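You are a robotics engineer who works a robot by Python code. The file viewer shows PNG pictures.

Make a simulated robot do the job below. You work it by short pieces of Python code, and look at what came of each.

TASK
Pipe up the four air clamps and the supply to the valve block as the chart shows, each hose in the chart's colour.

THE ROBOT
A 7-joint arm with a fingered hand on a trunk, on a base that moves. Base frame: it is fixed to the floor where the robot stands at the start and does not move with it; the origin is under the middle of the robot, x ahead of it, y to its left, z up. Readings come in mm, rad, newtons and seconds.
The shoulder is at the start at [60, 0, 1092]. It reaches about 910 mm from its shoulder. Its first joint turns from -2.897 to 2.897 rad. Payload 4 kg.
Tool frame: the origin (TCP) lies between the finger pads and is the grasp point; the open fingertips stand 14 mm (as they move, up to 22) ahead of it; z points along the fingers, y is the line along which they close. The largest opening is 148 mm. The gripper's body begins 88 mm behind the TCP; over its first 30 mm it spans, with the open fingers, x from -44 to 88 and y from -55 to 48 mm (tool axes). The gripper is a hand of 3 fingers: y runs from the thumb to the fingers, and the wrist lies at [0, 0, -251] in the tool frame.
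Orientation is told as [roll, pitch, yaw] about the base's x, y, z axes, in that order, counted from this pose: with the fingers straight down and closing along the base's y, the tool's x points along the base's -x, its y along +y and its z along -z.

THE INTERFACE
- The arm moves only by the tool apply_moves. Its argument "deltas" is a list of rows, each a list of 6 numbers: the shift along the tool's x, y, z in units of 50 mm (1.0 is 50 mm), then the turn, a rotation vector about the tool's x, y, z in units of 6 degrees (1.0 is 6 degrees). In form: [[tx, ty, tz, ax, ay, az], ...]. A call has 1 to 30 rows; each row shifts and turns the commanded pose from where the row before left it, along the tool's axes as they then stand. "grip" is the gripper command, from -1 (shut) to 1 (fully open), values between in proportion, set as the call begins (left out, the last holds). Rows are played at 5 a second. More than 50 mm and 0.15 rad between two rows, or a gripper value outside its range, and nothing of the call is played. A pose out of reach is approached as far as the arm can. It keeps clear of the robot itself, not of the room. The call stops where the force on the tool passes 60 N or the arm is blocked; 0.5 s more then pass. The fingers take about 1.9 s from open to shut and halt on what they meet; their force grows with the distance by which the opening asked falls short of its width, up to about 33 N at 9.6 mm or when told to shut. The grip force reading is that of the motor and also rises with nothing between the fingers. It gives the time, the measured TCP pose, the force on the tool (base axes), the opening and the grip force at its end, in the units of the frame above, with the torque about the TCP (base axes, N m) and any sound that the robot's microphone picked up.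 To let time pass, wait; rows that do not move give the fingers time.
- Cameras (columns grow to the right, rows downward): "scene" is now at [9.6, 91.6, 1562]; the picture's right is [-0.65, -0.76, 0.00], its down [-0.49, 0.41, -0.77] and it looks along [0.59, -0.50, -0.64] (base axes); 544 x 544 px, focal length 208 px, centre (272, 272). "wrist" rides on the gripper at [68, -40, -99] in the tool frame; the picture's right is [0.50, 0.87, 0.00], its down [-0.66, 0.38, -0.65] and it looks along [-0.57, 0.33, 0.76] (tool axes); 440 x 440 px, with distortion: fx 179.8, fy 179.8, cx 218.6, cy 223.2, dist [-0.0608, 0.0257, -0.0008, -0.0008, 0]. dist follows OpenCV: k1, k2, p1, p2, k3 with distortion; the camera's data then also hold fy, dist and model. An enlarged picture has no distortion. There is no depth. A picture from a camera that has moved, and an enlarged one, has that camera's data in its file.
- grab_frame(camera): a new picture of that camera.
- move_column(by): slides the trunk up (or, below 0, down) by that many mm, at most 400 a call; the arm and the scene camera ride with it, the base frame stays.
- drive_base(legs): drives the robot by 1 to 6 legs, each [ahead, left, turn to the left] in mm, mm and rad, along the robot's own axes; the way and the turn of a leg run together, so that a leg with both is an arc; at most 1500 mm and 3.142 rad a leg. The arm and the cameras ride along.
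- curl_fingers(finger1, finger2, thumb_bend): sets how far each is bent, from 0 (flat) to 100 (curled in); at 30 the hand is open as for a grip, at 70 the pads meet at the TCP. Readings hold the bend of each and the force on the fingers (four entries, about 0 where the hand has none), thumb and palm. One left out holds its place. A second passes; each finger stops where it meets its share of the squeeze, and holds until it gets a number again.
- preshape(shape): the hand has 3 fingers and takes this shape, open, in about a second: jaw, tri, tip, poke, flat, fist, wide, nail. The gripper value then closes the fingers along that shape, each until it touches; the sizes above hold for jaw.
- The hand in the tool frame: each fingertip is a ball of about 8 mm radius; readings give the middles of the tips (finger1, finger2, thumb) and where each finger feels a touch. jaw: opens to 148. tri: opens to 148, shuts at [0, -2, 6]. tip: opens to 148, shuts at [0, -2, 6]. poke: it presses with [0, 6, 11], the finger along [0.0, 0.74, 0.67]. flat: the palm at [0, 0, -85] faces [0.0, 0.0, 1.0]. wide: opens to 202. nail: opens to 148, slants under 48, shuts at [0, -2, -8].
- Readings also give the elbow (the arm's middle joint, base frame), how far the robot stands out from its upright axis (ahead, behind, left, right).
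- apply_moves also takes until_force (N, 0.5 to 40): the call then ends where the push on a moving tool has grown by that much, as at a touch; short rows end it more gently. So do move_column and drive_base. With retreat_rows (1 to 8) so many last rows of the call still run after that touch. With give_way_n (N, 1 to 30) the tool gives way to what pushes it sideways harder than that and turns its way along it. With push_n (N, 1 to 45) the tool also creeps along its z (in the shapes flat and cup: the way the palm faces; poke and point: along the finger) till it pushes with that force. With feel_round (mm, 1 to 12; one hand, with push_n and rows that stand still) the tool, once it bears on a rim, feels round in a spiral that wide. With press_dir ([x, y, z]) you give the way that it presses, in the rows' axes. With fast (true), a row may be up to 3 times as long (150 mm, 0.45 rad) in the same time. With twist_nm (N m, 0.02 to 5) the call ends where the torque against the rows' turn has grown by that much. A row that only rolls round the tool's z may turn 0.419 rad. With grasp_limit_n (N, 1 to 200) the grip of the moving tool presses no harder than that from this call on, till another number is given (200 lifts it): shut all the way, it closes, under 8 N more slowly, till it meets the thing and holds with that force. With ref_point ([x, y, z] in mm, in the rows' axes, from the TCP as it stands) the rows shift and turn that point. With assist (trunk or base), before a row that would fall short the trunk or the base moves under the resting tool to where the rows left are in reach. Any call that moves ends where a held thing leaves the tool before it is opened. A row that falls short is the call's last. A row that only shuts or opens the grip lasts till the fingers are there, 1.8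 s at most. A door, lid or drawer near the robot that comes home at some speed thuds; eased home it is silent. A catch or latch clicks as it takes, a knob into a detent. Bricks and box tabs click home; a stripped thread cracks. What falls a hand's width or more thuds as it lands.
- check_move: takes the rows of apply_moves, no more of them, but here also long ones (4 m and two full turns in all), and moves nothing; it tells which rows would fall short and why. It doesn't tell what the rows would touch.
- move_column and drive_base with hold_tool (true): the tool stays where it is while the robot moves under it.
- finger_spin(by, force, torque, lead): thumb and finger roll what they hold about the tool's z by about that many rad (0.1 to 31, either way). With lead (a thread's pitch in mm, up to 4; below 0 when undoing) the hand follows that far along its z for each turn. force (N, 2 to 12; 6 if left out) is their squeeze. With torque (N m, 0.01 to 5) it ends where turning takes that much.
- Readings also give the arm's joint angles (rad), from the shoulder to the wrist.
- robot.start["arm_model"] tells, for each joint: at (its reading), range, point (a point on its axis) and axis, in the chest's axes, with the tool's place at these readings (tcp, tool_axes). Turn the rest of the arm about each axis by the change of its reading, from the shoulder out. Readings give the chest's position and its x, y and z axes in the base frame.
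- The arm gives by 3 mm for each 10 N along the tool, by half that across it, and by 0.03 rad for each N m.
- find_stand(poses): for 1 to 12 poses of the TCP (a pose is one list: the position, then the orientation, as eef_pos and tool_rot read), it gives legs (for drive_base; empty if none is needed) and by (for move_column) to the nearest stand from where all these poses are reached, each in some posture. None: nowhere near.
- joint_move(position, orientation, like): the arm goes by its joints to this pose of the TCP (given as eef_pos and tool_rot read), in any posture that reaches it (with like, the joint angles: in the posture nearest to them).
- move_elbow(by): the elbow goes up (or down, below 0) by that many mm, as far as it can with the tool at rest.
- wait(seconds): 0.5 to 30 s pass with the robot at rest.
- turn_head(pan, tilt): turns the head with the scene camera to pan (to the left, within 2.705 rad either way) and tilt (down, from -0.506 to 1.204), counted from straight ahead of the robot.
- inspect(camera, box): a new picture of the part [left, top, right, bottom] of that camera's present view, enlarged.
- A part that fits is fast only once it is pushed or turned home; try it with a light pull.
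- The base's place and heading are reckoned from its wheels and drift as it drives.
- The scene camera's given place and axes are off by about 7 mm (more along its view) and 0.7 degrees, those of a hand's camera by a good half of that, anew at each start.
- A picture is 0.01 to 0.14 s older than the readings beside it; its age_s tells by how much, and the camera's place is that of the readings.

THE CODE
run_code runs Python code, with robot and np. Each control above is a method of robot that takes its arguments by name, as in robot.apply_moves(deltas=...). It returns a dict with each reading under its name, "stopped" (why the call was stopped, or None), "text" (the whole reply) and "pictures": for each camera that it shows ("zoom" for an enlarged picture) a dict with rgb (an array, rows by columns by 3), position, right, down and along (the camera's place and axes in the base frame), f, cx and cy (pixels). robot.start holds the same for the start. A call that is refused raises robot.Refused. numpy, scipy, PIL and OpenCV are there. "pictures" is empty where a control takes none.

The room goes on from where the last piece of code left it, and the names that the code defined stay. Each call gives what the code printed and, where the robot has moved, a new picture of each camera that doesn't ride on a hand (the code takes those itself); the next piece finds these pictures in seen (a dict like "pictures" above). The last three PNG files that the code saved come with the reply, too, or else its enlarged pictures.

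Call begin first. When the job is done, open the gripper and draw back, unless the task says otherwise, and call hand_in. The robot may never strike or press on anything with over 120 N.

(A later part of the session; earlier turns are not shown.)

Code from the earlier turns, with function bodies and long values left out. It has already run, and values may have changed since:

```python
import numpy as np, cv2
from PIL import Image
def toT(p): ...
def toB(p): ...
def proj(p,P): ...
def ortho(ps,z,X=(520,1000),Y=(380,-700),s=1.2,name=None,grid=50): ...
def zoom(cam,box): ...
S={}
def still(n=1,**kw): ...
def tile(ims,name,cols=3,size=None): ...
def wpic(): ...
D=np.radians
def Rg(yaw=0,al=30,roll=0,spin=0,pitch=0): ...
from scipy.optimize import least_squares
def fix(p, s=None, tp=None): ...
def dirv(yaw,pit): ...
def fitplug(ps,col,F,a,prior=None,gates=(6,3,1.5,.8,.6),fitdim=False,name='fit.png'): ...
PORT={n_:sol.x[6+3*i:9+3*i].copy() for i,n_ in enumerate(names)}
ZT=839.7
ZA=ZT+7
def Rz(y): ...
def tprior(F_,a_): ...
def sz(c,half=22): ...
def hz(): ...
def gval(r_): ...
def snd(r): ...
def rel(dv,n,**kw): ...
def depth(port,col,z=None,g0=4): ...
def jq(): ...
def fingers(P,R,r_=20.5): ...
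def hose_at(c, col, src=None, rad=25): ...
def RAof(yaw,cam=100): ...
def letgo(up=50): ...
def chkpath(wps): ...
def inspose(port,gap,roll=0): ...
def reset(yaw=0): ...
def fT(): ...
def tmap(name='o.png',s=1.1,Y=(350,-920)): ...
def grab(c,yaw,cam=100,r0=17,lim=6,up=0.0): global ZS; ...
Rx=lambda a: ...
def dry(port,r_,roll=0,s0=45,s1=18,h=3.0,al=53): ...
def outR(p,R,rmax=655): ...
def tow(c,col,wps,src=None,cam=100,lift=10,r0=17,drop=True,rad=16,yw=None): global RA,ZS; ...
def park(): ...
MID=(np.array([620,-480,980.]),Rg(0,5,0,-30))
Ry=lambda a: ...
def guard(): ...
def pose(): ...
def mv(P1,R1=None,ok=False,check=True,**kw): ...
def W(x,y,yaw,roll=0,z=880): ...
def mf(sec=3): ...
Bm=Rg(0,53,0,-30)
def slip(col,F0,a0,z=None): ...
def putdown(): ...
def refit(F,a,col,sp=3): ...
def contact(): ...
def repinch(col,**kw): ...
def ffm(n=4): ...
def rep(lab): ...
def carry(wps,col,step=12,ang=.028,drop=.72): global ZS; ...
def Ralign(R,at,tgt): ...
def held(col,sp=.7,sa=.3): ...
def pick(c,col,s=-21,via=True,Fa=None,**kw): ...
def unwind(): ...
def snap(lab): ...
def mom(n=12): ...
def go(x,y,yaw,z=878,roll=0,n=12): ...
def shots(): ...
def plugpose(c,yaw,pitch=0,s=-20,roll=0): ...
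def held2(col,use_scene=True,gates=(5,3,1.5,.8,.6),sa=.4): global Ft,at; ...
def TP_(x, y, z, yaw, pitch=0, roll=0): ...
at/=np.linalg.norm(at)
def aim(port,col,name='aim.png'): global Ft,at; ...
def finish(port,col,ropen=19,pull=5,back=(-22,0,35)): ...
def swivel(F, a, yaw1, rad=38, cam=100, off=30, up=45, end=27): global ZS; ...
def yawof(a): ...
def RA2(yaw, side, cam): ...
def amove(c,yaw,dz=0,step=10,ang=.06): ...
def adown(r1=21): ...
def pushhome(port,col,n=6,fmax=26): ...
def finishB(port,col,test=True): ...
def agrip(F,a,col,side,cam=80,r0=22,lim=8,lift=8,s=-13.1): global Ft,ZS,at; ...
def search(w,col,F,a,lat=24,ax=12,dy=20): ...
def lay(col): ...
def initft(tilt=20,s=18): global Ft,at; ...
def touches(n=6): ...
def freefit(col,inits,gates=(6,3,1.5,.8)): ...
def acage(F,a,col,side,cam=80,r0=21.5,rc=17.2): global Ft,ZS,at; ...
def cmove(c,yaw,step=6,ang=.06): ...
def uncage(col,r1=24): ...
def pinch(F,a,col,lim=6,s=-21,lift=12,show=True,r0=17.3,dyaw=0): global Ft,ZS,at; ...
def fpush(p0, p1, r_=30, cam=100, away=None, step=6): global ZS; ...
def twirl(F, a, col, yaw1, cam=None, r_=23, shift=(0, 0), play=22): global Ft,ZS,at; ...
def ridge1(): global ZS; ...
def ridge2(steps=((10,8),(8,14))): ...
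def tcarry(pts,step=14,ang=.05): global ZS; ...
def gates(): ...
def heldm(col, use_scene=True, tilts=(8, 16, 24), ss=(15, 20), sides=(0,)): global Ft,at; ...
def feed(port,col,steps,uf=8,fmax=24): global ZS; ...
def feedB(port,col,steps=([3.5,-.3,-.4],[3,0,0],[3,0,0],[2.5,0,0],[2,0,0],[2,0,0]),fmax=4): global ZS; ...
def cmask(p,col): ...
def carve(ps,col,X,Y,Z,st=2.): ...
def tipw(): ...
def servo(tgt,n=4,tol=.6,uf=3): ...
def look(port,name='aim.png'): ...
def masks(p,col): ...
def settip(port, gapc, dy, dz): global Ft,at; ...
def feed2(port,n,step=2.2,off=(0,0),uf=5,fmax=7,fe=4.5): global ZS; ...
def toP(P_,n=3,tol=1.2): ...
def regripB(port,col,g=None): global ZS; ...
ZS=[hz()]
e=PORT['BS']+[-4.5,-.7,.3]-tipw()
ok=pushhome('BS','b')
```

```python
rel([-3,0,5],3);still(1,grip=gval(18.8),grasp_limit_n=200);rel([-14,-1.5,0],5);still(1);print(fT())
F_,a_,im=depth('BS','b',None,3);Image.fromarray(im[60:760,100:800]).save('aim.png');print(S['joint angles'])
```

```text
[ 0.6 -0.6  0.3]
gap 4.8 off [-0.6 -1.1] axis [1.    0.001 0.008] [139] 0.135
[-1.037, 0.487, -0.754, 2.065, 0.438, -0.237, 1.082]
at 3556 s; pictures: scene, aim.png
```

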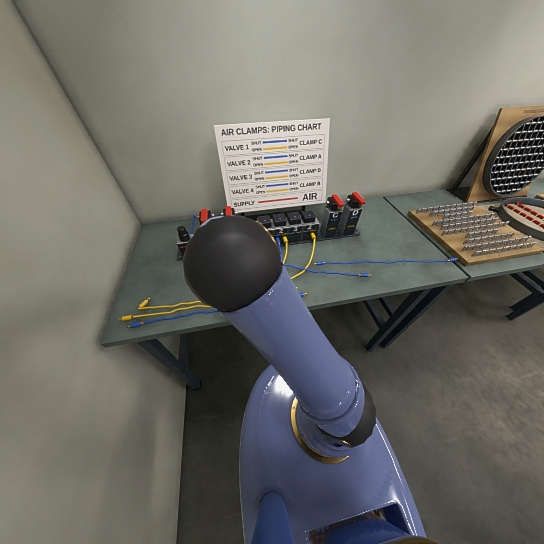

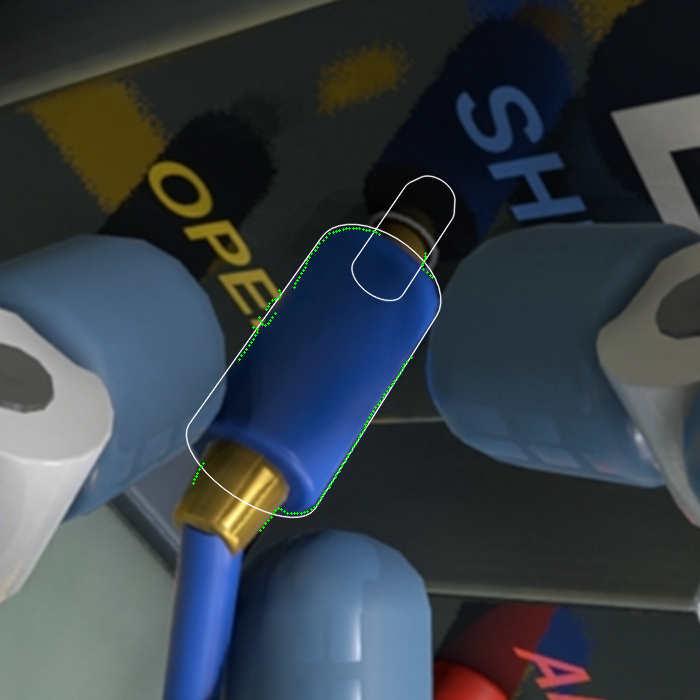

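```python
def pushhome2(port,col,n=8,fmax=26,step=2.2):
    P0=pose()[0].copy();ok=False
    for i in range(n):
        e=(P0-pose()[0])*.4;r=rel([step,e[1],e[2]],2,until_force=10);s_=snd(r);r2=still(1);s_+=snd(r2);d=pose()[0]-P0;print(d.round(1),fT(),S['finger forces'],s_)
        if s_: ok=True;break
        if fT()[0]<-fmax or d[0]>8.5 or S['finger forces'][1]<1: break
    ZS.append(hz());tile([z_['rgb'][60:380,60:380] for z_ in ZS],'t.png',4,330);return ok
regripB('BS','b',6.3)
ok=pushhome2('BS','b');print(ok)
if ok: print('gap',finishB('BS','b'))
```

```text
to rim [-0.5  0.5  0.5] [-0.5 -0.3  0.6] [0.0, 0.0, 0.1, 0.0, 0.0, 0.1] None
[4.8, 2.7, 0.0, 0.0, 4.3, 0.1] [[-21.6, -1.8, 12.2], [-30.5, -10.8, -2.4], [-30.6, 10.7, -2.4]] [-1.2  0.1  1.5]
[ 0.3 -0.2  0.2] [-4.5  0.3  1.4] [5.4, 3.3, 0.0, 0.0, 5.1, 0.0] []
[1.7 0.7 0.9] [-8.3 -0.2  1.4] [5.7, 5.0, 0.0, 0.0, 6.9, 0.0] []
[ 2.7 -0.5  2. ] [-11.6  -0.5   3.4] [8.1, 5.6, 0.0, 0.0, 7.8, 0.1] []
[ 3.  -0.5  1.6] [-15.2  -2.2   4.7] [10.7, 6.2, 0.1, 0.0, 8.3, 0.1] []
[3.2 0.2 1.1] [-18.8  -1.3   5.1] [11.2, 6.9, 0.0, 0.1, 11.0, 0.0] []
[5.3 0.7 0.6] [-21.1  -0.2   7.5] [12.6, 7.5, 0.1, 0.0, 12.1, 0.0] []
[7.3 0.9 1.2] [-19.8  -0.2   7. ] [10.9, 7.2, 0.0, 0.0, 12.7, 0.1] ['heard: snap']
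True
STOP stopped in row 4: the force on the tool changed by as much as was asked; the commanded pose now lies on the row's line, as far along as the tool got
pull [(-0.4, 3.7)] [4.1, 5.6, 0.0, 0.0, 6.6, 0.1]
gap -0.8 off [-1.8  0.2] axis [1.    0.017 0.004] [130] 0.112
back None [-0.1 -0.5 -0.3]
gap -0.7500746839324393
at 3580 s; pictures: scene, t.png, aim.png
```

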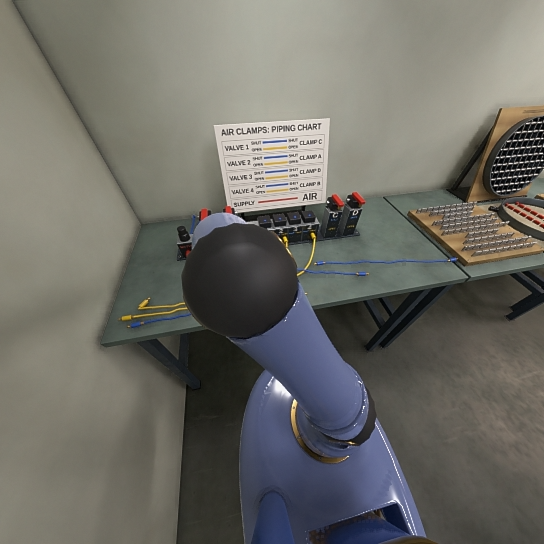

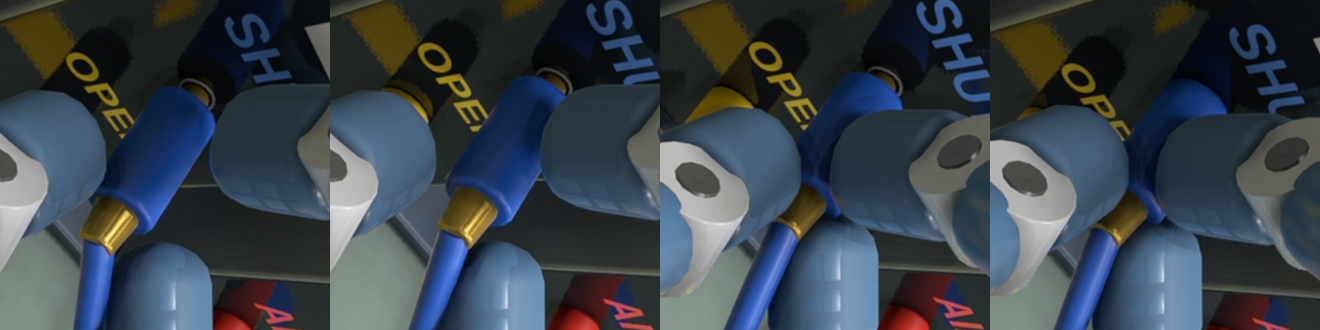

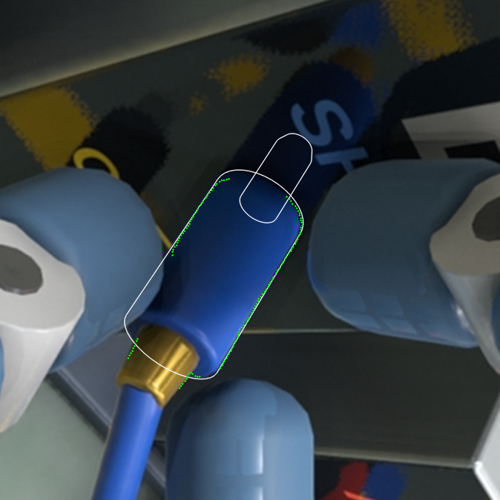

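```python
def pushhome2(port,col,n=9,fmax=26,step=2.2):
    P0=pose()[0].copy();ok=False
    for i in range(n):
        f=fT();e=(P0-pose()[0])*.25+np.clip((f-[0,0,1.5])*.15,-.7,.7);r=rel([step,e[1],e[2]],2,until_force=10);s_=snd(r);r2=still(1);s_+=snd(r2);d=pose()[0]-P0;print(d.round(1),fT(),S['finger forces'],s_)
        if s_: ok=True;break
        if fT()[0]<-fmax or d[0]>9 or S['finger forces'][1]<1: break
    ZS.append(hz());tile([z_['rgb'][60:380,60:380] for z_ in ZS],'t.png',4,330);return ok
unwind();park();zs=tmap(Y=(350,-950),s=1.0)
z1=sz(np.array([670,-480,ZA]),32);ortho([z1],ZA,(580,800),(-330,-620),3,'t.png');print(S['joint angles'])
```

```text
jm [0.54 0.02 0.06 1.79 0.09 1.17 0.54] [0.096, 0.028, -0.393, 1.791, 0.099, 1.173, 0.525] None
[0.836, 0.466, -0.822, 1.478, 0.429, 1.194, 0.565]
at 3589 s; pictures: scene, o.png, t.png
```

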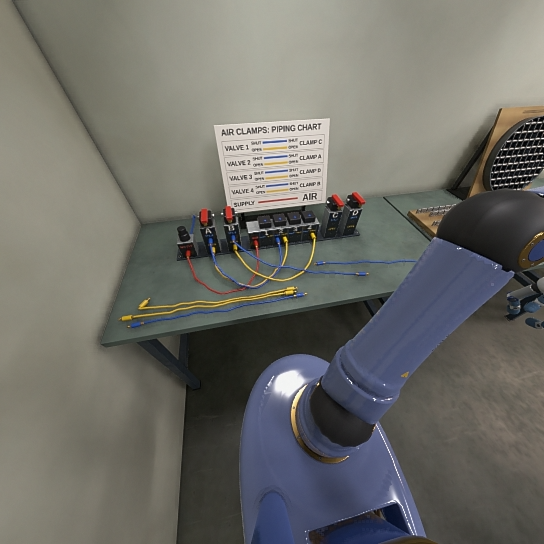

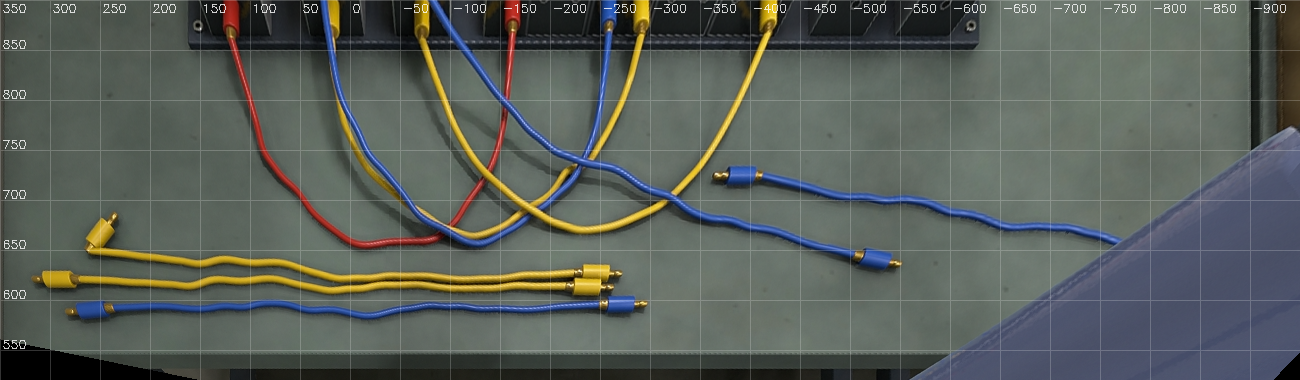

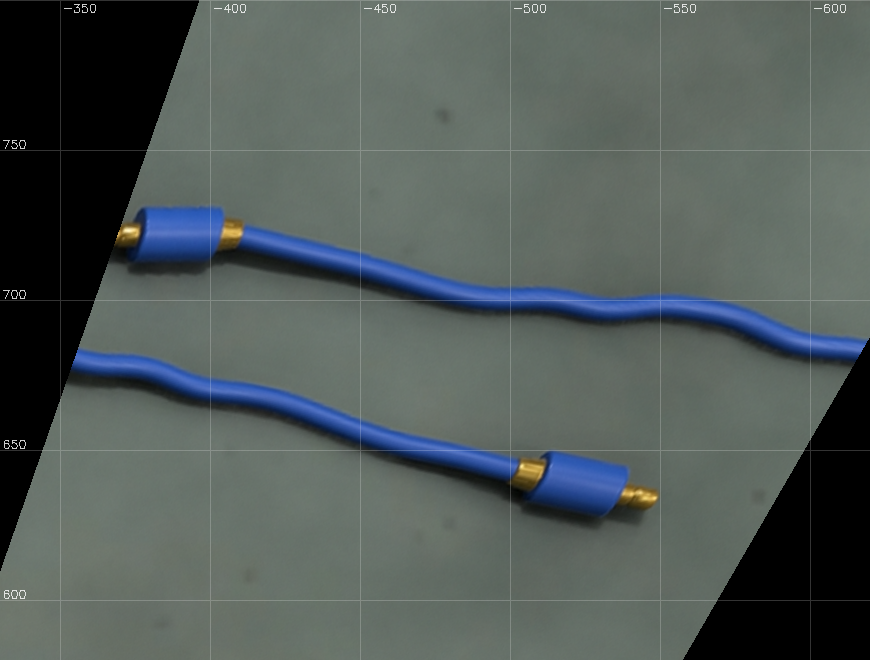

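```python
mv(*MID)
fpush((679,-468),(646,-472),r_=8.6,cam=100)
park()
z1=sz(np.array([650,-490,ZA]),32);ortho([z1],ZA,(550,780),(-330,-620),3,'fit.png')
```

```text
down [ 1.5 -1.3 -0.2] None [0.7 0.2 0.6]
at 3605 s; pictures: scene, t.png, fit.png
```

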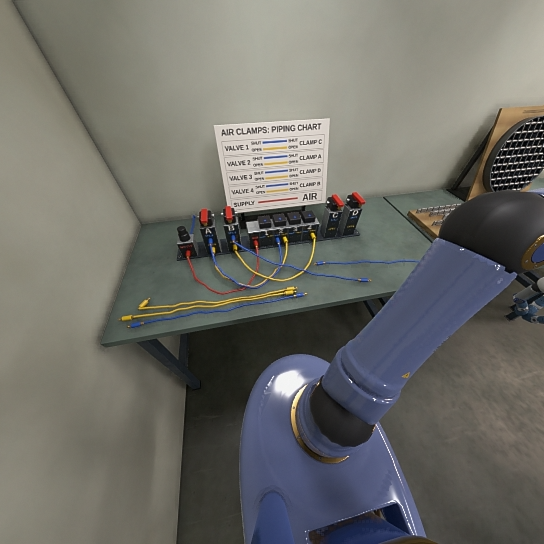

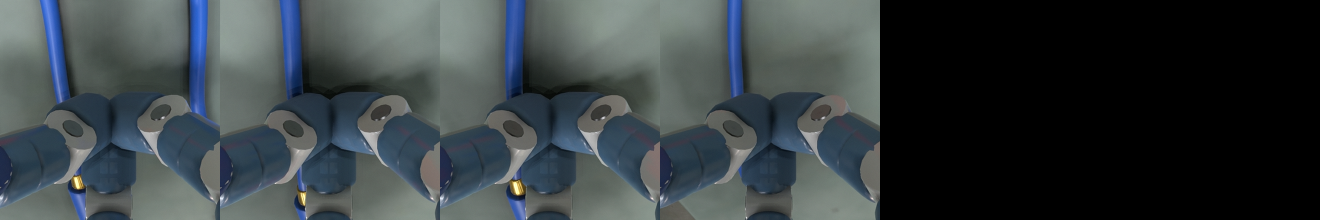

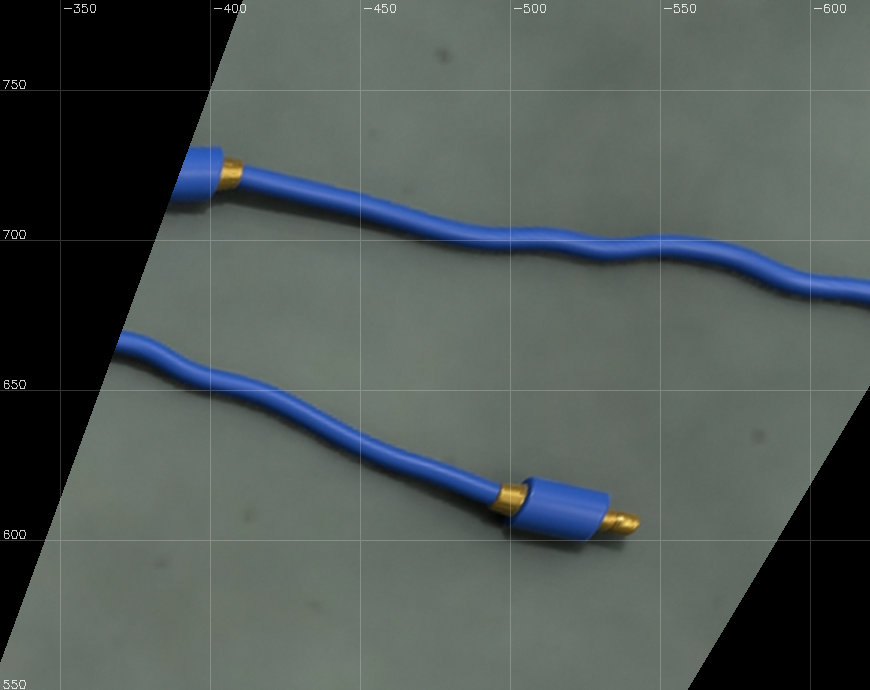

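```python
mv(*MID)
tow((632,-450),'b',[(632,-450,0,16),(612,-455,-8,16)],src=z1,cam=100,lift=10)
park()
z1=sz(np.array([630,-490,ZA]),32);ortho([z1],ZA,(550,780),(-330,-620),3,'fit.png')
```

```text
hose [ 634.9 -451.4] 64.4
STOP stopped in row 8: the force on the tool changed by as much as was asked; the commanded pose now lies on the row's line, as far along as the tool got
down [-0.6 -1.   0.3] [None, [-12.8, 6.9, 14.8], None] [ 0.5 -1.2  0.5]
bend [70.0, 70.0, 70.0] ff [0.0, 0.0, 0.1, 0.0, 0.0, 0.0] gf 5.7 tips [[5.0, 4.1, 7.3], [-4.8, 3.7, 5.9], [-0.1, -8.0, 7.0]] touch None
[0.9 0.4 4.4] [ 0.1 -2.   1.5]
(632, -450, 0, 16) [-0.1 -0.5 -0.2] 6.3 None
(612, -455, -8, 16) [1.4 2.2 0.6] 5.8 None
at 3626 s; pictures: scene, t.png, fit.png
```

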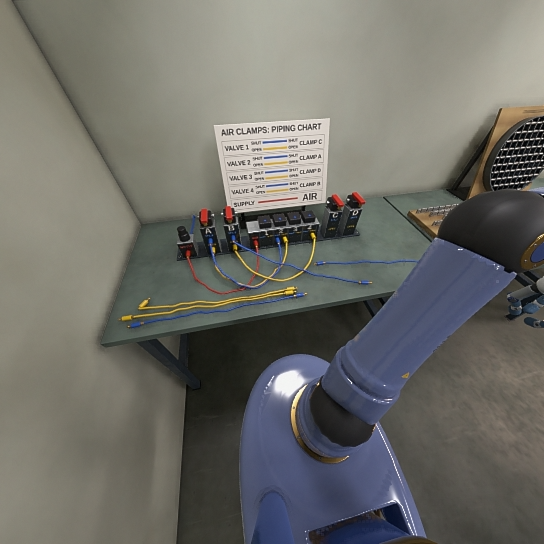

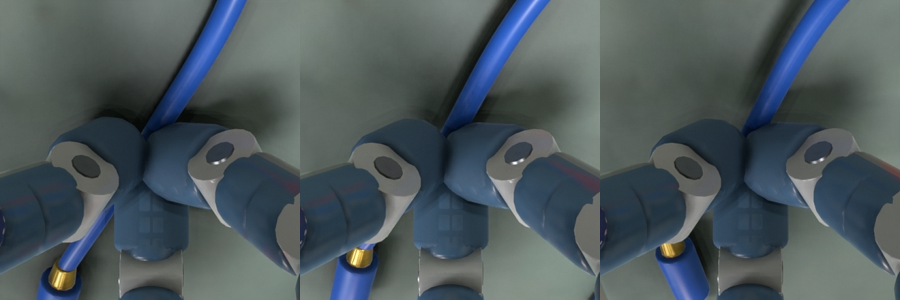

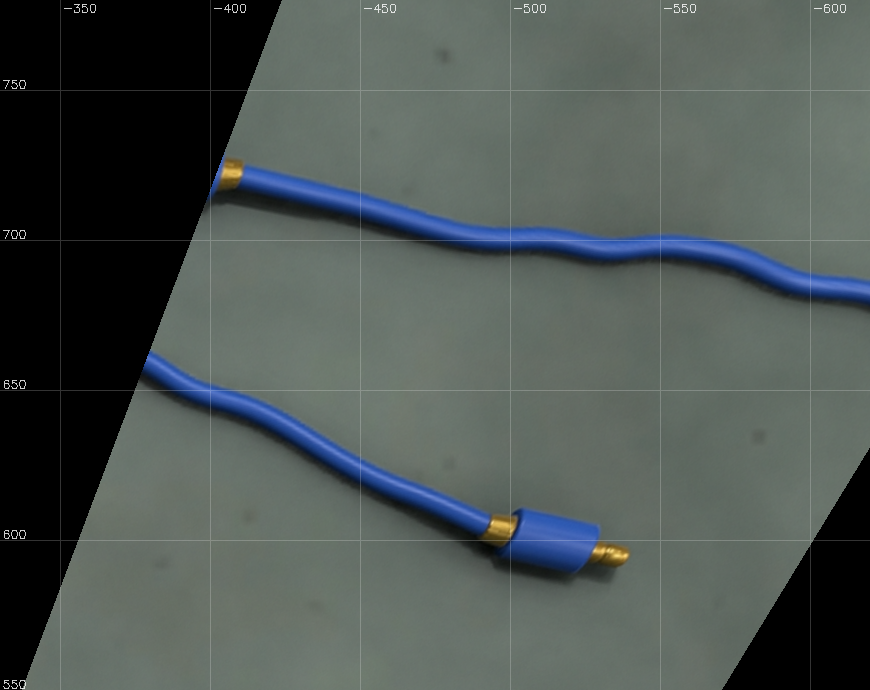

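```python
mv(*MID)
c,yw=hose_at(np.array([625,-447.]),'b',src=z1,rad=16);print(c,yw)
RA=RAof(yw,70);mv([c[0],c[1],935],RA);RA=grab(c,yw,70,17);z0=ZT+16
def tw(x,y,dy,l,step=9):
    mv([x,y,z0+l],Rz(D(dy))@RA,step=step,ok=True);ZS.append(wpic());print((x,y,dy,l),fT(),S['grasp_force'])
ZS=[]
tw(c[0]+3,c[1]+3,3,25);tw(c[0]+12,c[1]+4,8,55);tw(700,-455,35,58);tw(772,-452,62,58)
tile([z_['rgb'][120:400,80:360] for z_ in ZS],'t.png',4,330)
Image.fromarray(sz(np.array([780,-470,870.]),25)['rgb']).save('o.png')
```

```text
[ 627.602 -448.446] 61.01672344331978
STOP stopped in row 7: the force on the tool changed by as much as was asked; the commanded pose now lies on the row's line, as far along as the tool got
down [2.7 0.1 0.8] [None, [-15.4, 4.8, 15.0], None] [0.4 0.3 0.2]
bend [69.0, 70.0, 70.0] ff [0.0, 0.0, 0.0, 0.0, 0.1, 0.0] gf 5.8 tips [[6.7, 4.3, 7.1], [-3.5, 4.9, 5.7], [0.4, -6.7, 7.1]] touch None
[-0.6  1.3  6.1] [1.5 0.4 1.4]
(np.float64(630.6018170426054), np.float64(-445.4462719298246), 3, 25) [-0.7  0.3  0.3] 5.6
(np.float64(639.6018170426054), np.float64(-444.4462719298246), 8, 55) [ 0.4 -0.6 -0.3] 5.8
(700, -455, 35, 58) [-0.5 -0.7 -0.7] 5.7
(772, -452, 62, 58) [-0.5  0.2 -1.3] 5.5
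at 3644 s; pictures: scene, t.png, o.png
```

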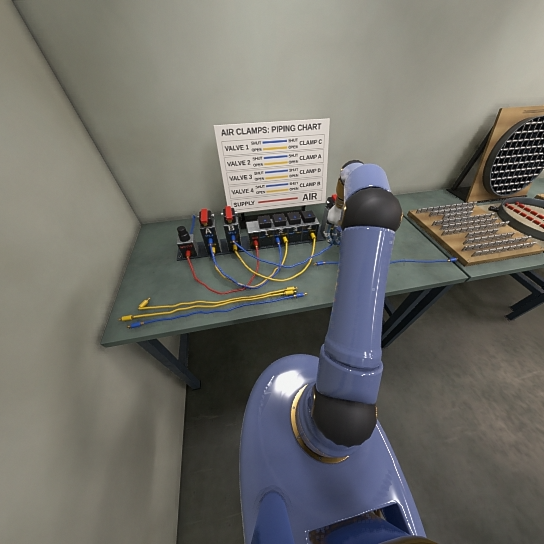

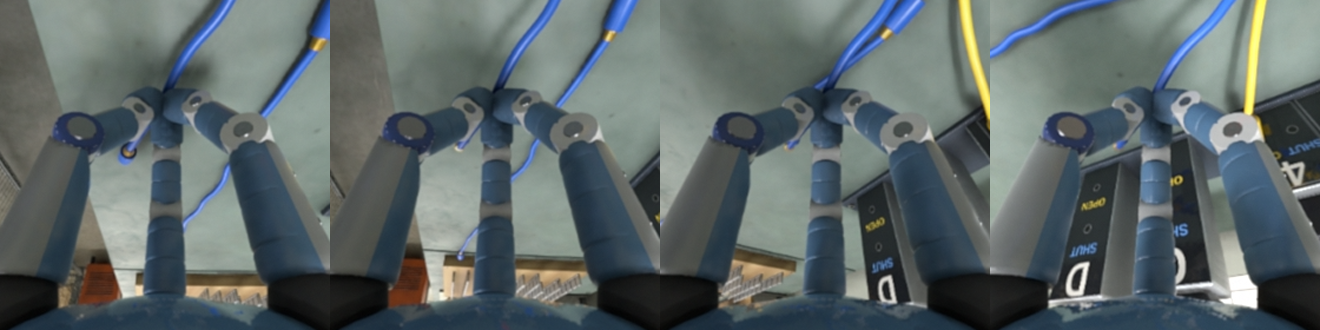

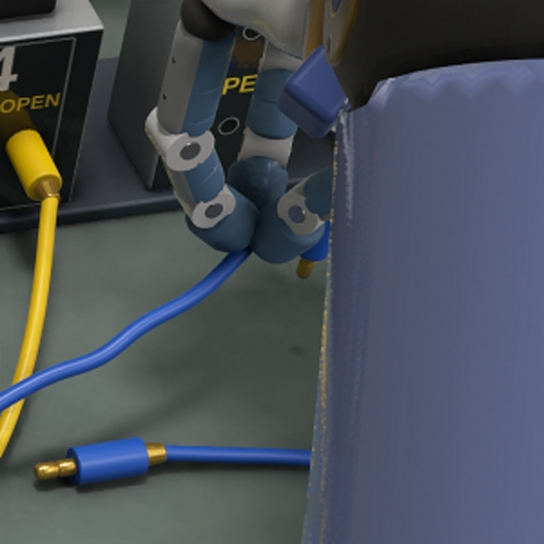

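```python
zS=sz(np.array([780,-470,870.]),25);zW=fix(zoom('wrist',[150,200,240,290]))
tile([zS['rgb'],zW['rgb']],'t.png',2,544);print(zS['rgb'].shape,zW['rgb'].shape)
```

```text
(544, 544, 3) (440, 440, 3)
at 3645 s; pictures: t.png
```

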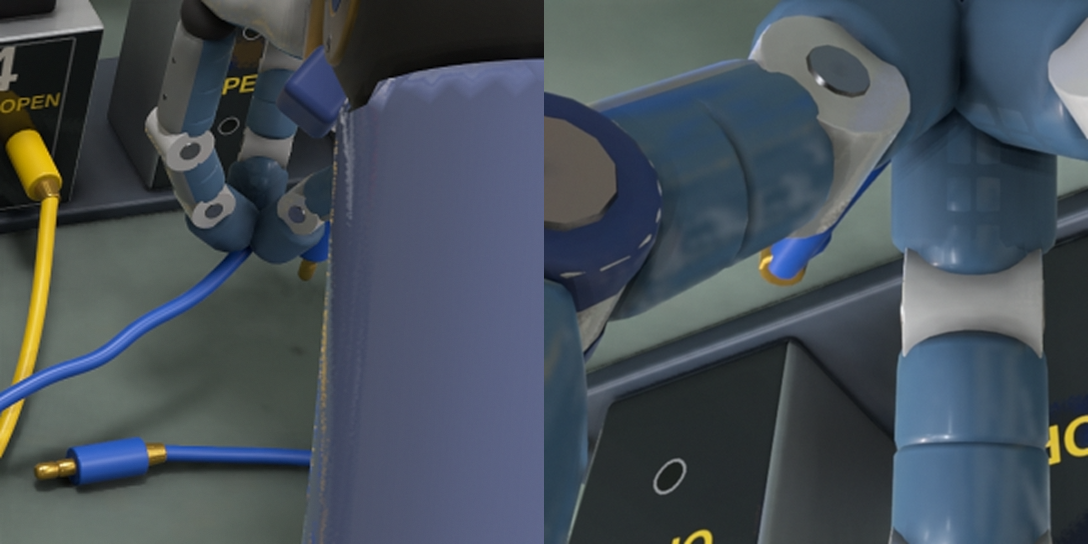

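```python
s_=least_squares(lambda J:np.r_[proj(zW,toB(J))-[193,214],proj(zS,toB(J-[0,0,47]))-[305,273]],np.array([795,-490,905.]));J=s_.x;print(J.round(1),s_.fun.round(1),(J-pose()[0]).round(1),'nipple height',round(J[2]-50-ZT,1))
```

```text
[ 799.6 -496.3  894.5] [-0.7  1.  -1.7  1.8] [ 27.4 -44.2 -18.8] nipple height 4.8
at 3645 s; pictures: none, as the robot has not moved
```

```python
ZS=[];P0=pose()[0].copy()
for th in (0,25,45,65,85):
    s=47*np.sin(D(th));tw(round(P0[0]-s*.99,1),round(P0[1]+s*.14,1),62,round(58-6-47*(1-np.cos(D(th))),1),step=5)
still(1,grip=gval(14),grasp_limit_n=200);still(1);rel([0,0,45],5);P,R=pose();mv([P[0]-30,P[1]-140,970])
z1=sz(np.array([750,-470,ZA]),30);ortho([z1],ZA,(660,850),(-350,-560),3.5,'o.png')
```

```text
(np.float64(772.2), np.float64(-452.1), 62, np.float64(52.0)) [ 0.7 -0.  -0.6] 6.1
(np.float64(752.6), np.float64(-449.3), 62, np.float64(47.6)) [-0.2 -0.5 -0.3] 5.4
(np.float64(739.3), np.float64(-447.4), 62, np.float64(38.2)) [ 0.7 -0.4  0. ] 5.8
(np.float64(730.1), np.float64(-446.1), 62, np.float64(24.9)) [ 0.8 -0.7  0. ] 6.6
(np.float64(725.9), np.float64(-445.5), 62, np.float64(9.1)) [-0.5  0.1 -0.2] 6.0
at 3656 s; pictures: scene, o.png
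```

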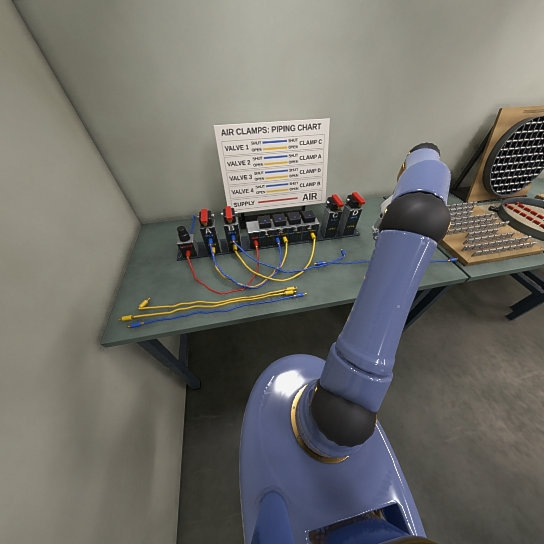

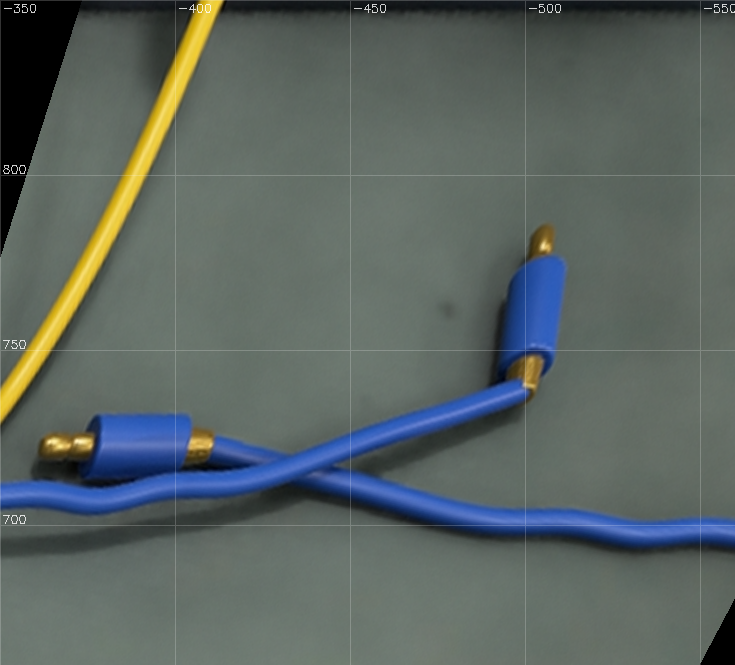

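```python
F,a,inf=fitplug([sz(np.array([762,-503,ZA]),22)],'b',np.array([773,-504,ZA]),dirv(D(-7),0),prior=tprior,gates=(4,2,1,.7),name=None);F=F+[.8,0,0];print(F.round(1),yawof(a),inf['n'],inf['rms'])
swivel(F,a,-34,cam=100)
P,R=pose();mv([P[0]-50,P[1]-150,970])
z1=sz(F,25);ortho([z1],ZA,(670,850),(-400,-590),3.5,'o.png')
```

```text
[ 771.  -503.1  846.7] -8.905628589029257 [92] 0.154
STOP stopped in row 9: the force on the tool changed by as much as was asked; the commanded pose now lies on the row's line, as far along as the tool got
down 16.5 True
Traceback (most recent call last):
  File "code359", line 3, in <module>
    P,R=pose();mv([P[0]-50,P[1]-150,970])
               ~~^^^^^^^^^^^^^^^^^^^^^^^^
  File "code121", line 5, in mv
    if not t.startswith('every'): raise Lost('reach: '+t)
                                  ^^^^^^^^^^^^^^^^^^^^^^^
Lost: reach: would fall short: row 3 (row 3: the arm is stretched; short by 14.0 mm and 0.0 rad; the last pose is in reach with the trunk moved by 50.0 mm; with assist the robot looks for a place from which the rows are in reach)
at 3668 s; pictures: scene, t.png
```

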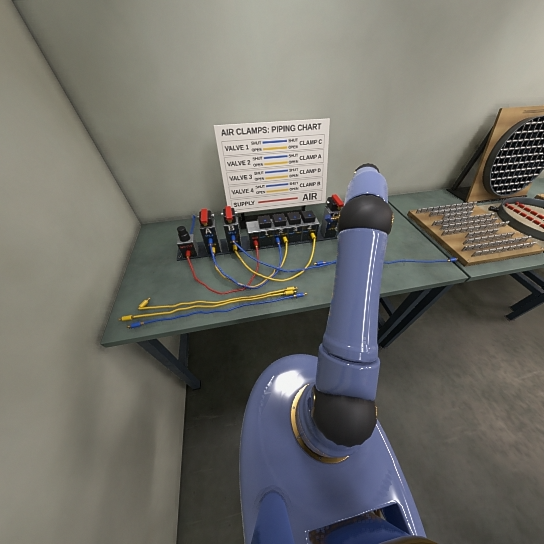

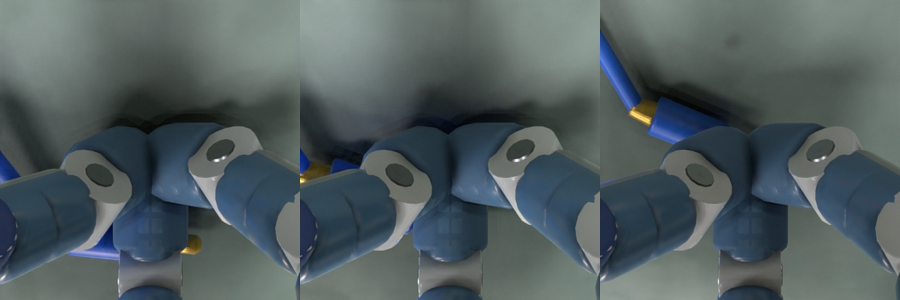

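```python
AWAY=(np.array([640,-660,975.]),Rg(-20,12,0,-30))
P,R=pose();mv([P[0]-25,P[1],940]);mv(*AWAY)
z1=sz(F,25);ortho([z1],ZA,(670,850),(-400,-590),3.5,'o.png')
```

```text
at 3671 s; pictures: scene, o.png
```

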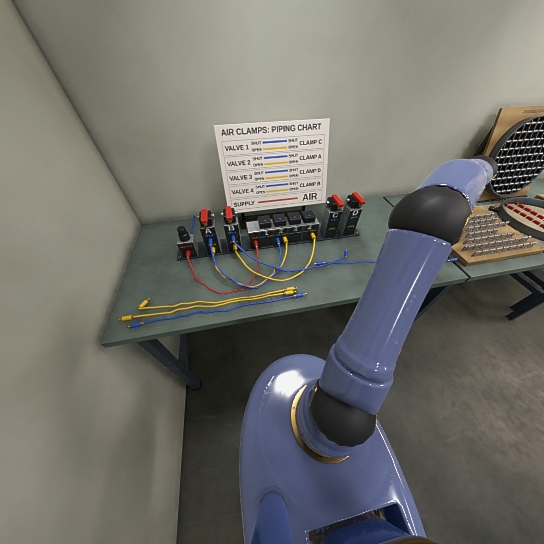

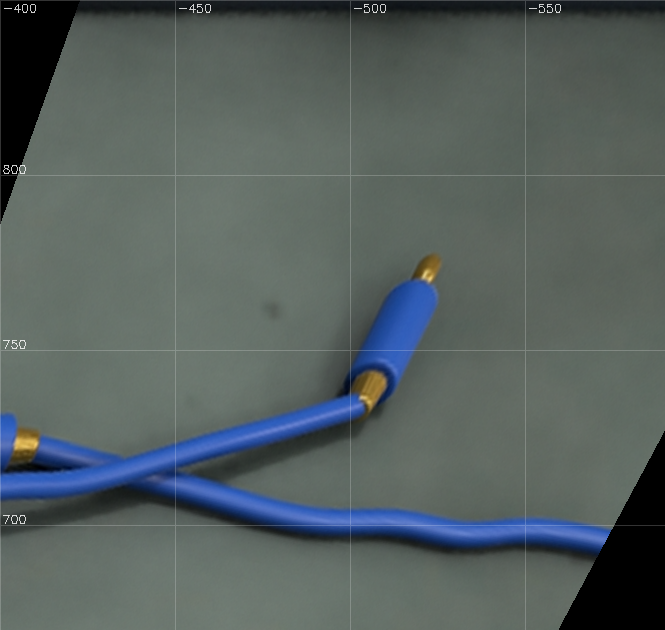

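```python
F,a,inf=fitplug([sz(np.array([755,-513,ZA]),22)],'b',np.array([765,-518,ZA]),dirv(D(-26),0),prior=tprior,gates=(4,2,1,.7),name=None);F=F+[.8,0,0];print(F.round(1),yawof(a),inf['n'],inf['rms'])
AL=45
still(1,grip=gval(20.5),grasp_limit_n=200)
mv([700,-520,960],Rg(-20,25,0,-30))
pick(None,'b',via=False,Fa=(F,a),lift=12,lim=6,repress=True);print(toT(S['elbow']).round(0),S['fingertips'])
```

```text
[ 763.7 -516.7  846.7] -27.86129880086595 [86] 0.15
refit [ 0.9  0.1 -0. ] [ 0.885 -0.465  0.   ] [171] 0.184
down [ 0.4 -1.   0.7] eased 0 [ 0.4 -1.   0.7] [0.0, 0.0, 0.1, 0.0, 0.8, 0.0]
closed [0.0, 2.4, 0.0, 0.0, 2.5, 0.1] [[-7.4, -1.5, 18.4], [-18.9, -12.8, 4.1], [-19.6, 12.7, 3.0]] [-0.7  0.8 -1.2]
held [0.1, 5.2, 0.0, 0.1, 5.2, 0.0] [72.0, 67.0, 66.0] [None, [-9.6, 2.3, 5.5], [-2.6, -10.3, 5.8]]
[ 4.   2.3 21.7] [0.616 0.353 0.704] [0.902, 0.459, 0.44, 2.077, 0.661, -0.178, 0.26]
[ 372. -357. 1281.] [[6.1, 2.6, 1.5], [-12.1, 6.4, 5.8], [0.2, -14.1, 5.3]]
at 3686 s; pictures: scene, t.png
```

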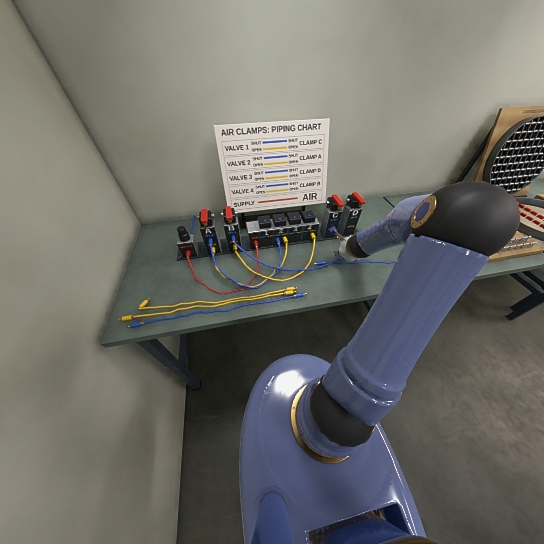

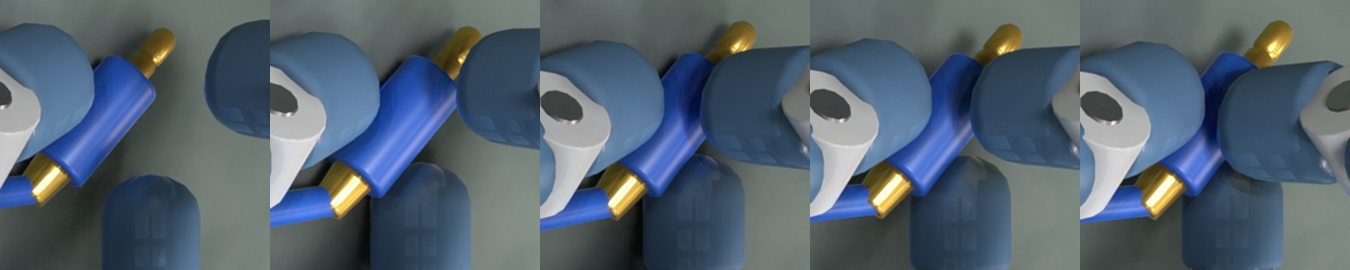

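```python
carry([plugpose((752,-488,880),-20),plugpose((772,-438,900),-5),plugpose((795,-388,903),5,roll=-5),plugpose((808,-368,897),2,roll=-9),plugpose((812,-367.8,885),0,roll=-9)],'b',step=7,ang=.03,drop=.6)
print(S['touch'])
tip,f=aim('4S','b','o.png');look('4S')
```

```text
[ 752. -489.  891.] 5.05 0.1 [72.0, 67.0, 66.0] [0.984, 0.417, 0.534, 2.082, 0.565, -0.096, 0.239]
[ 776. -439.  914.] 5.4 0.0 [72.0, 67.0, 66.0] [1.145, 0.445, 0.763, 2.035, 0.449, 0.051, 0.152]
[ 794. -387.  913.] 5.35 0.0 [72.0, 67.0, 66.0] [0.991, 0.431, 0.707, 2.023, 0.386, 0.065, 0.113]
[ 810. -366.  910.] 5.15 0.1 [72.0, 67.0, 66.0] [0.668, 0.386, 0.443, 2.04, 0.442, -0.051, 0.175]
[ 813. -366.  897.] 5.1 0.0 [72.0, 67.0, 66.0] [0.557, 0.405, 0.342, 2.035, 0.49, -0.079, 0.185]
[None, [-11.0, 2.1, 6.9], [-3.3, -10.1, 5.9]]
contacts s [-19.1 -18.9] Ft [ 3.8  1.2 21.2] axis [0.989 0.036 0.146] tilt to z 45.4 [86] 0.124
tip-port [-13.    2.5   1.8] axis [ 0.999  0.033 -0.003] ring (array([ 0. , -0.3, -0.8]), 0.88)
tip-port [-13.7   1.5   1.6] [ 1.1 -0.2  0.2] [0.0, 5.0, 0.1, 0.0, 5.2, 0.0]
at 3697 s; pictures: scene, t.png, o.png, aim.png
```

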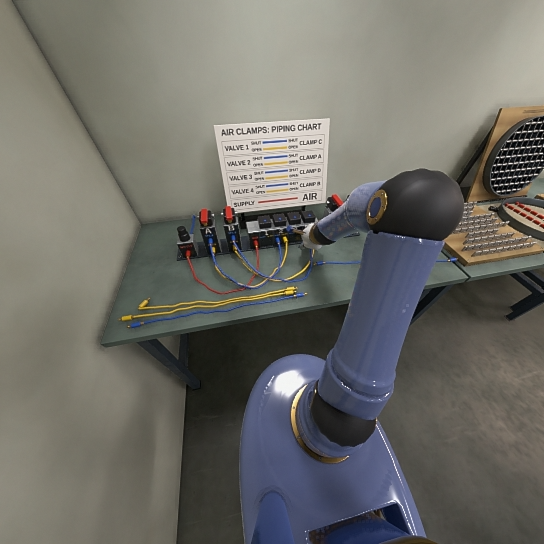

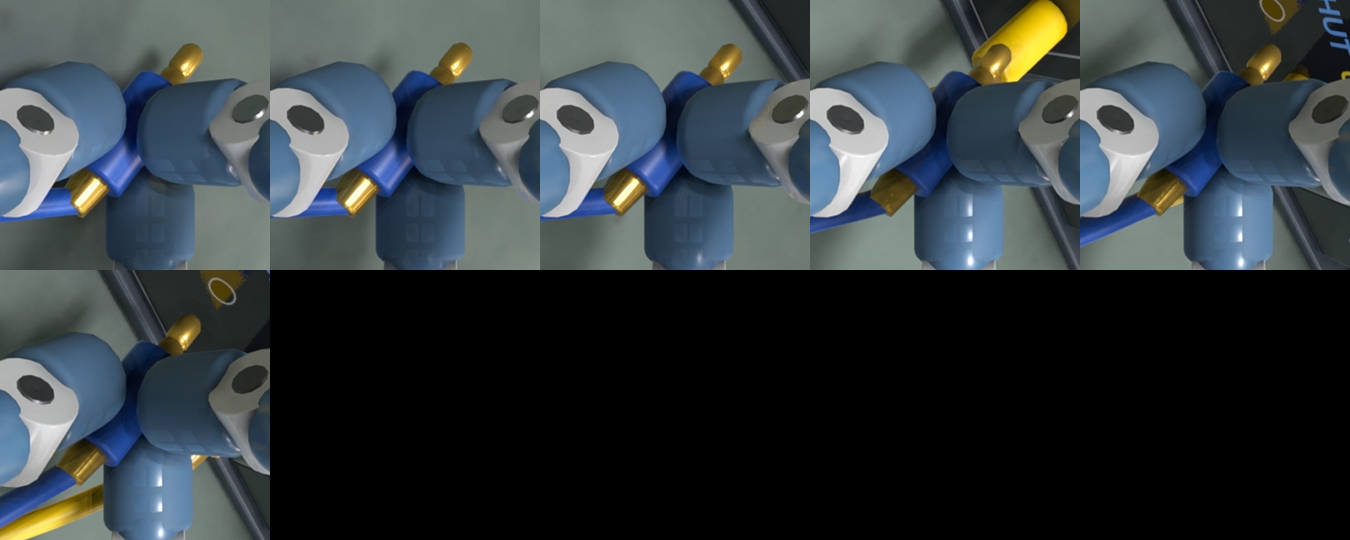

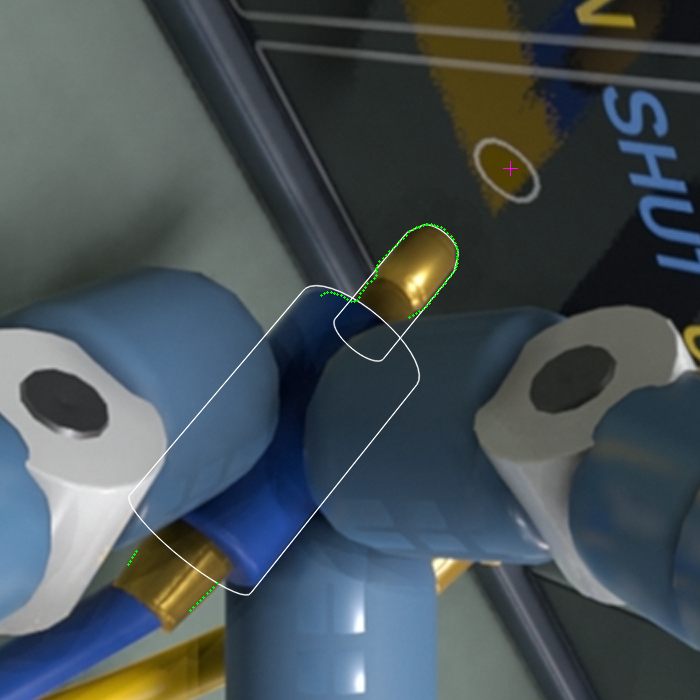

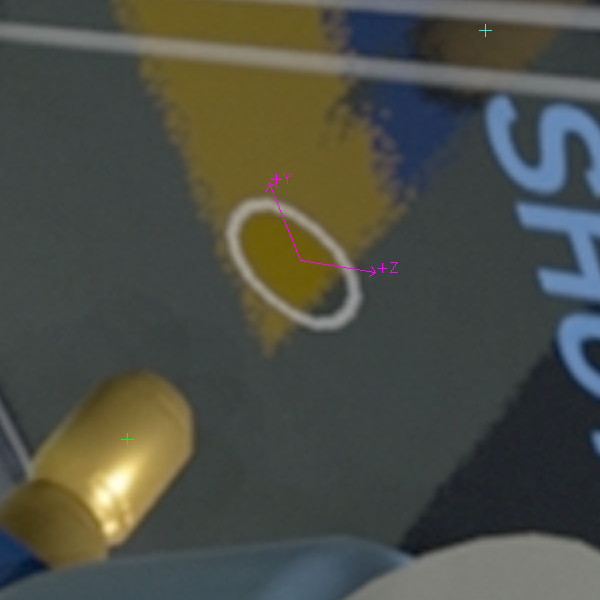

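```python
e=PORT['4S']+[-3.5,-.2,-.3]-tipw();rel(e,4,until_force=2.5);still(1);look('4S')
```

```text
tip-port [-3.4  1.7 -0.2] [ 0.1 -0.2  0.9] [0.0, 2.6, 0.1, 0.0, 2.8, 0.1]
at 3698 s; pictures: scene, aim.png
```

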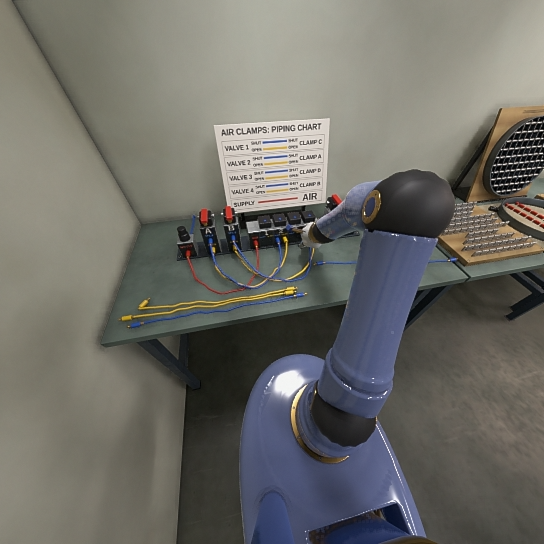

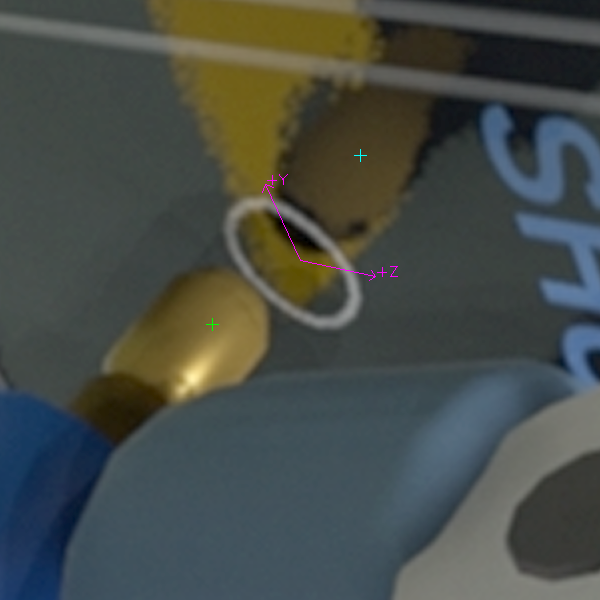

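```python
ims=held2('b',use_scene=True,gates=(4,2,1,.7));tile(ims,'o.png',2,600);P,R=pose();print((tipw()-PORT['4S']).round(1),(R@at).round(3),S['finger forces'],S['touch'],S['fingertips'])
```

```text
contacts s [-19.2 -17.4] Ft [ 4.6  1.5 19.1] axis [ 0.999  0.051 -0.005] tilt to z 36.8 [82, 27] 0.157
[-4.5  2.1 -0.3] [ 0.988  0.023 -0.154] [0.0, 2.6, 0.1, 0.0, 2.8, 0.1] [None, [-11.0, 0.4, 6.1], [-3.8, -10.3, 6.9]] [[8.7, 4.7, 4.0], [-12.4, 6.5, 5.5], [0.4, -14.4, 4.8]]
at 3698 s; pictures: o.png
```

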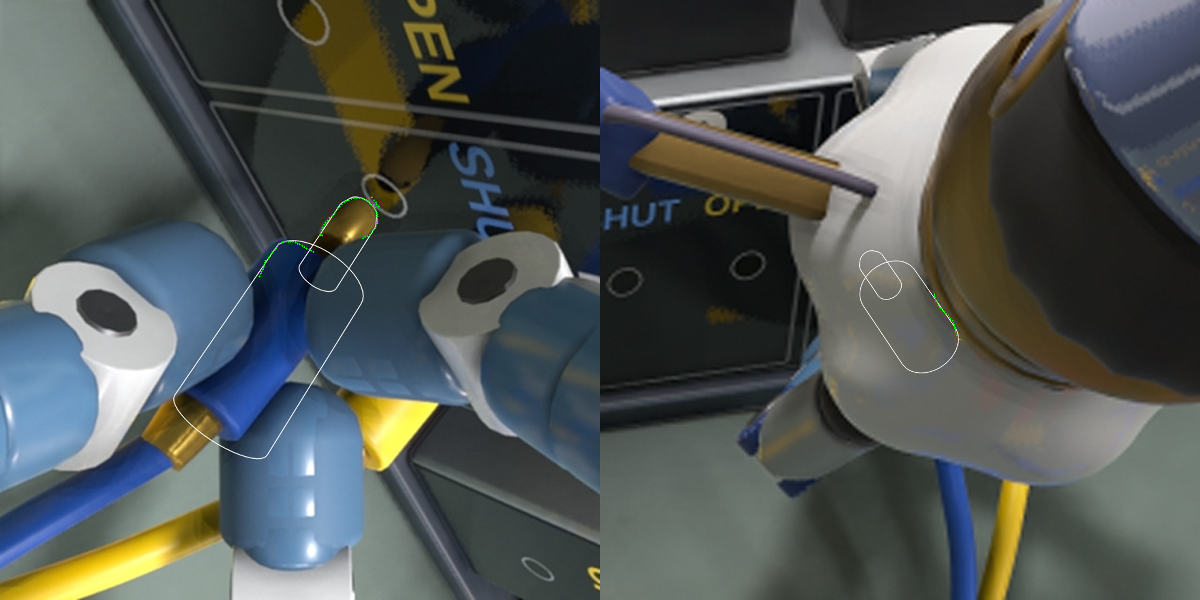

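```python
Ft=np.array([3.8,1.2,21.2]);at=np.linalg.inv(Bm)@np.array([.989,.036,.146]);at/=np.linalg.norm(at)
ims=held2('b',use_scene=False,gates=(2.5,1.5,.8,.6),sa=.08);P,R=pose();t=tipw()-PORT['4S'];print(t.round(1),(R@at).round(3));Image.fromarray(ims[0][60:760,100:800]).save('o.png')
off=(t[1]-.4,t[2]+1.0);print(off)
feed2('4S',6,step=2.3,off=off,uf=3,fmax=4.2,fe=2.8);look('4S')
F_,a_,im=depth('4S','b',None,7)
```

```text
contacts s [-20.  -18.5] Ft [ 3.1  1.1 21.6] axis [0.99  0.019 0.139] tilt to z 45.0 [88] 0.126
[-3.6  1.  -1. ] [ 1.     0.014 -0.007]
(np.float64(0.6368556210668771), np.float64(-0.010088807312740755))
[-1.5 -0.8  0.8] [-0.1 -0.4 -0.9] [0.  2.6 2.6] [21.2, 24.5, 20.8] False []
[ 2.4 -0.8 -0.1] [ 0.2 -0.4 -0.2] [0.  2.6 2.7] [21.2, 24.5, 20.8] False []
[ 3.3  0.8 -0.3] [-0.4 -1.4  0.6] [0.  2.4 2.2] [21.7, 25.2, 20.8] False []
[ 4.5 -0.9  1.6] [-2.1 -0.4  0.8] [0.  4.2 4.3] [18.6, 23.9, 19.5] False []
[ 6.5  0.3 -0.2] [-4.4  0.1  0.1] [0.  4.9 4.6] [16.8, 23.9, 19.0] False []
tip-port [ 6.5  0.3 -0.2] [-4.4  0.1  0.1] [0.0, 4.9, 0.0, 0.1, 4.6, 0.0]
gap 9.5 off [-0.5  0.1] axis [ 1.    -0.008  0.021] [66] 0.141
at 3704 s; pictures: scene, o.png, t.png, aim.png
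```

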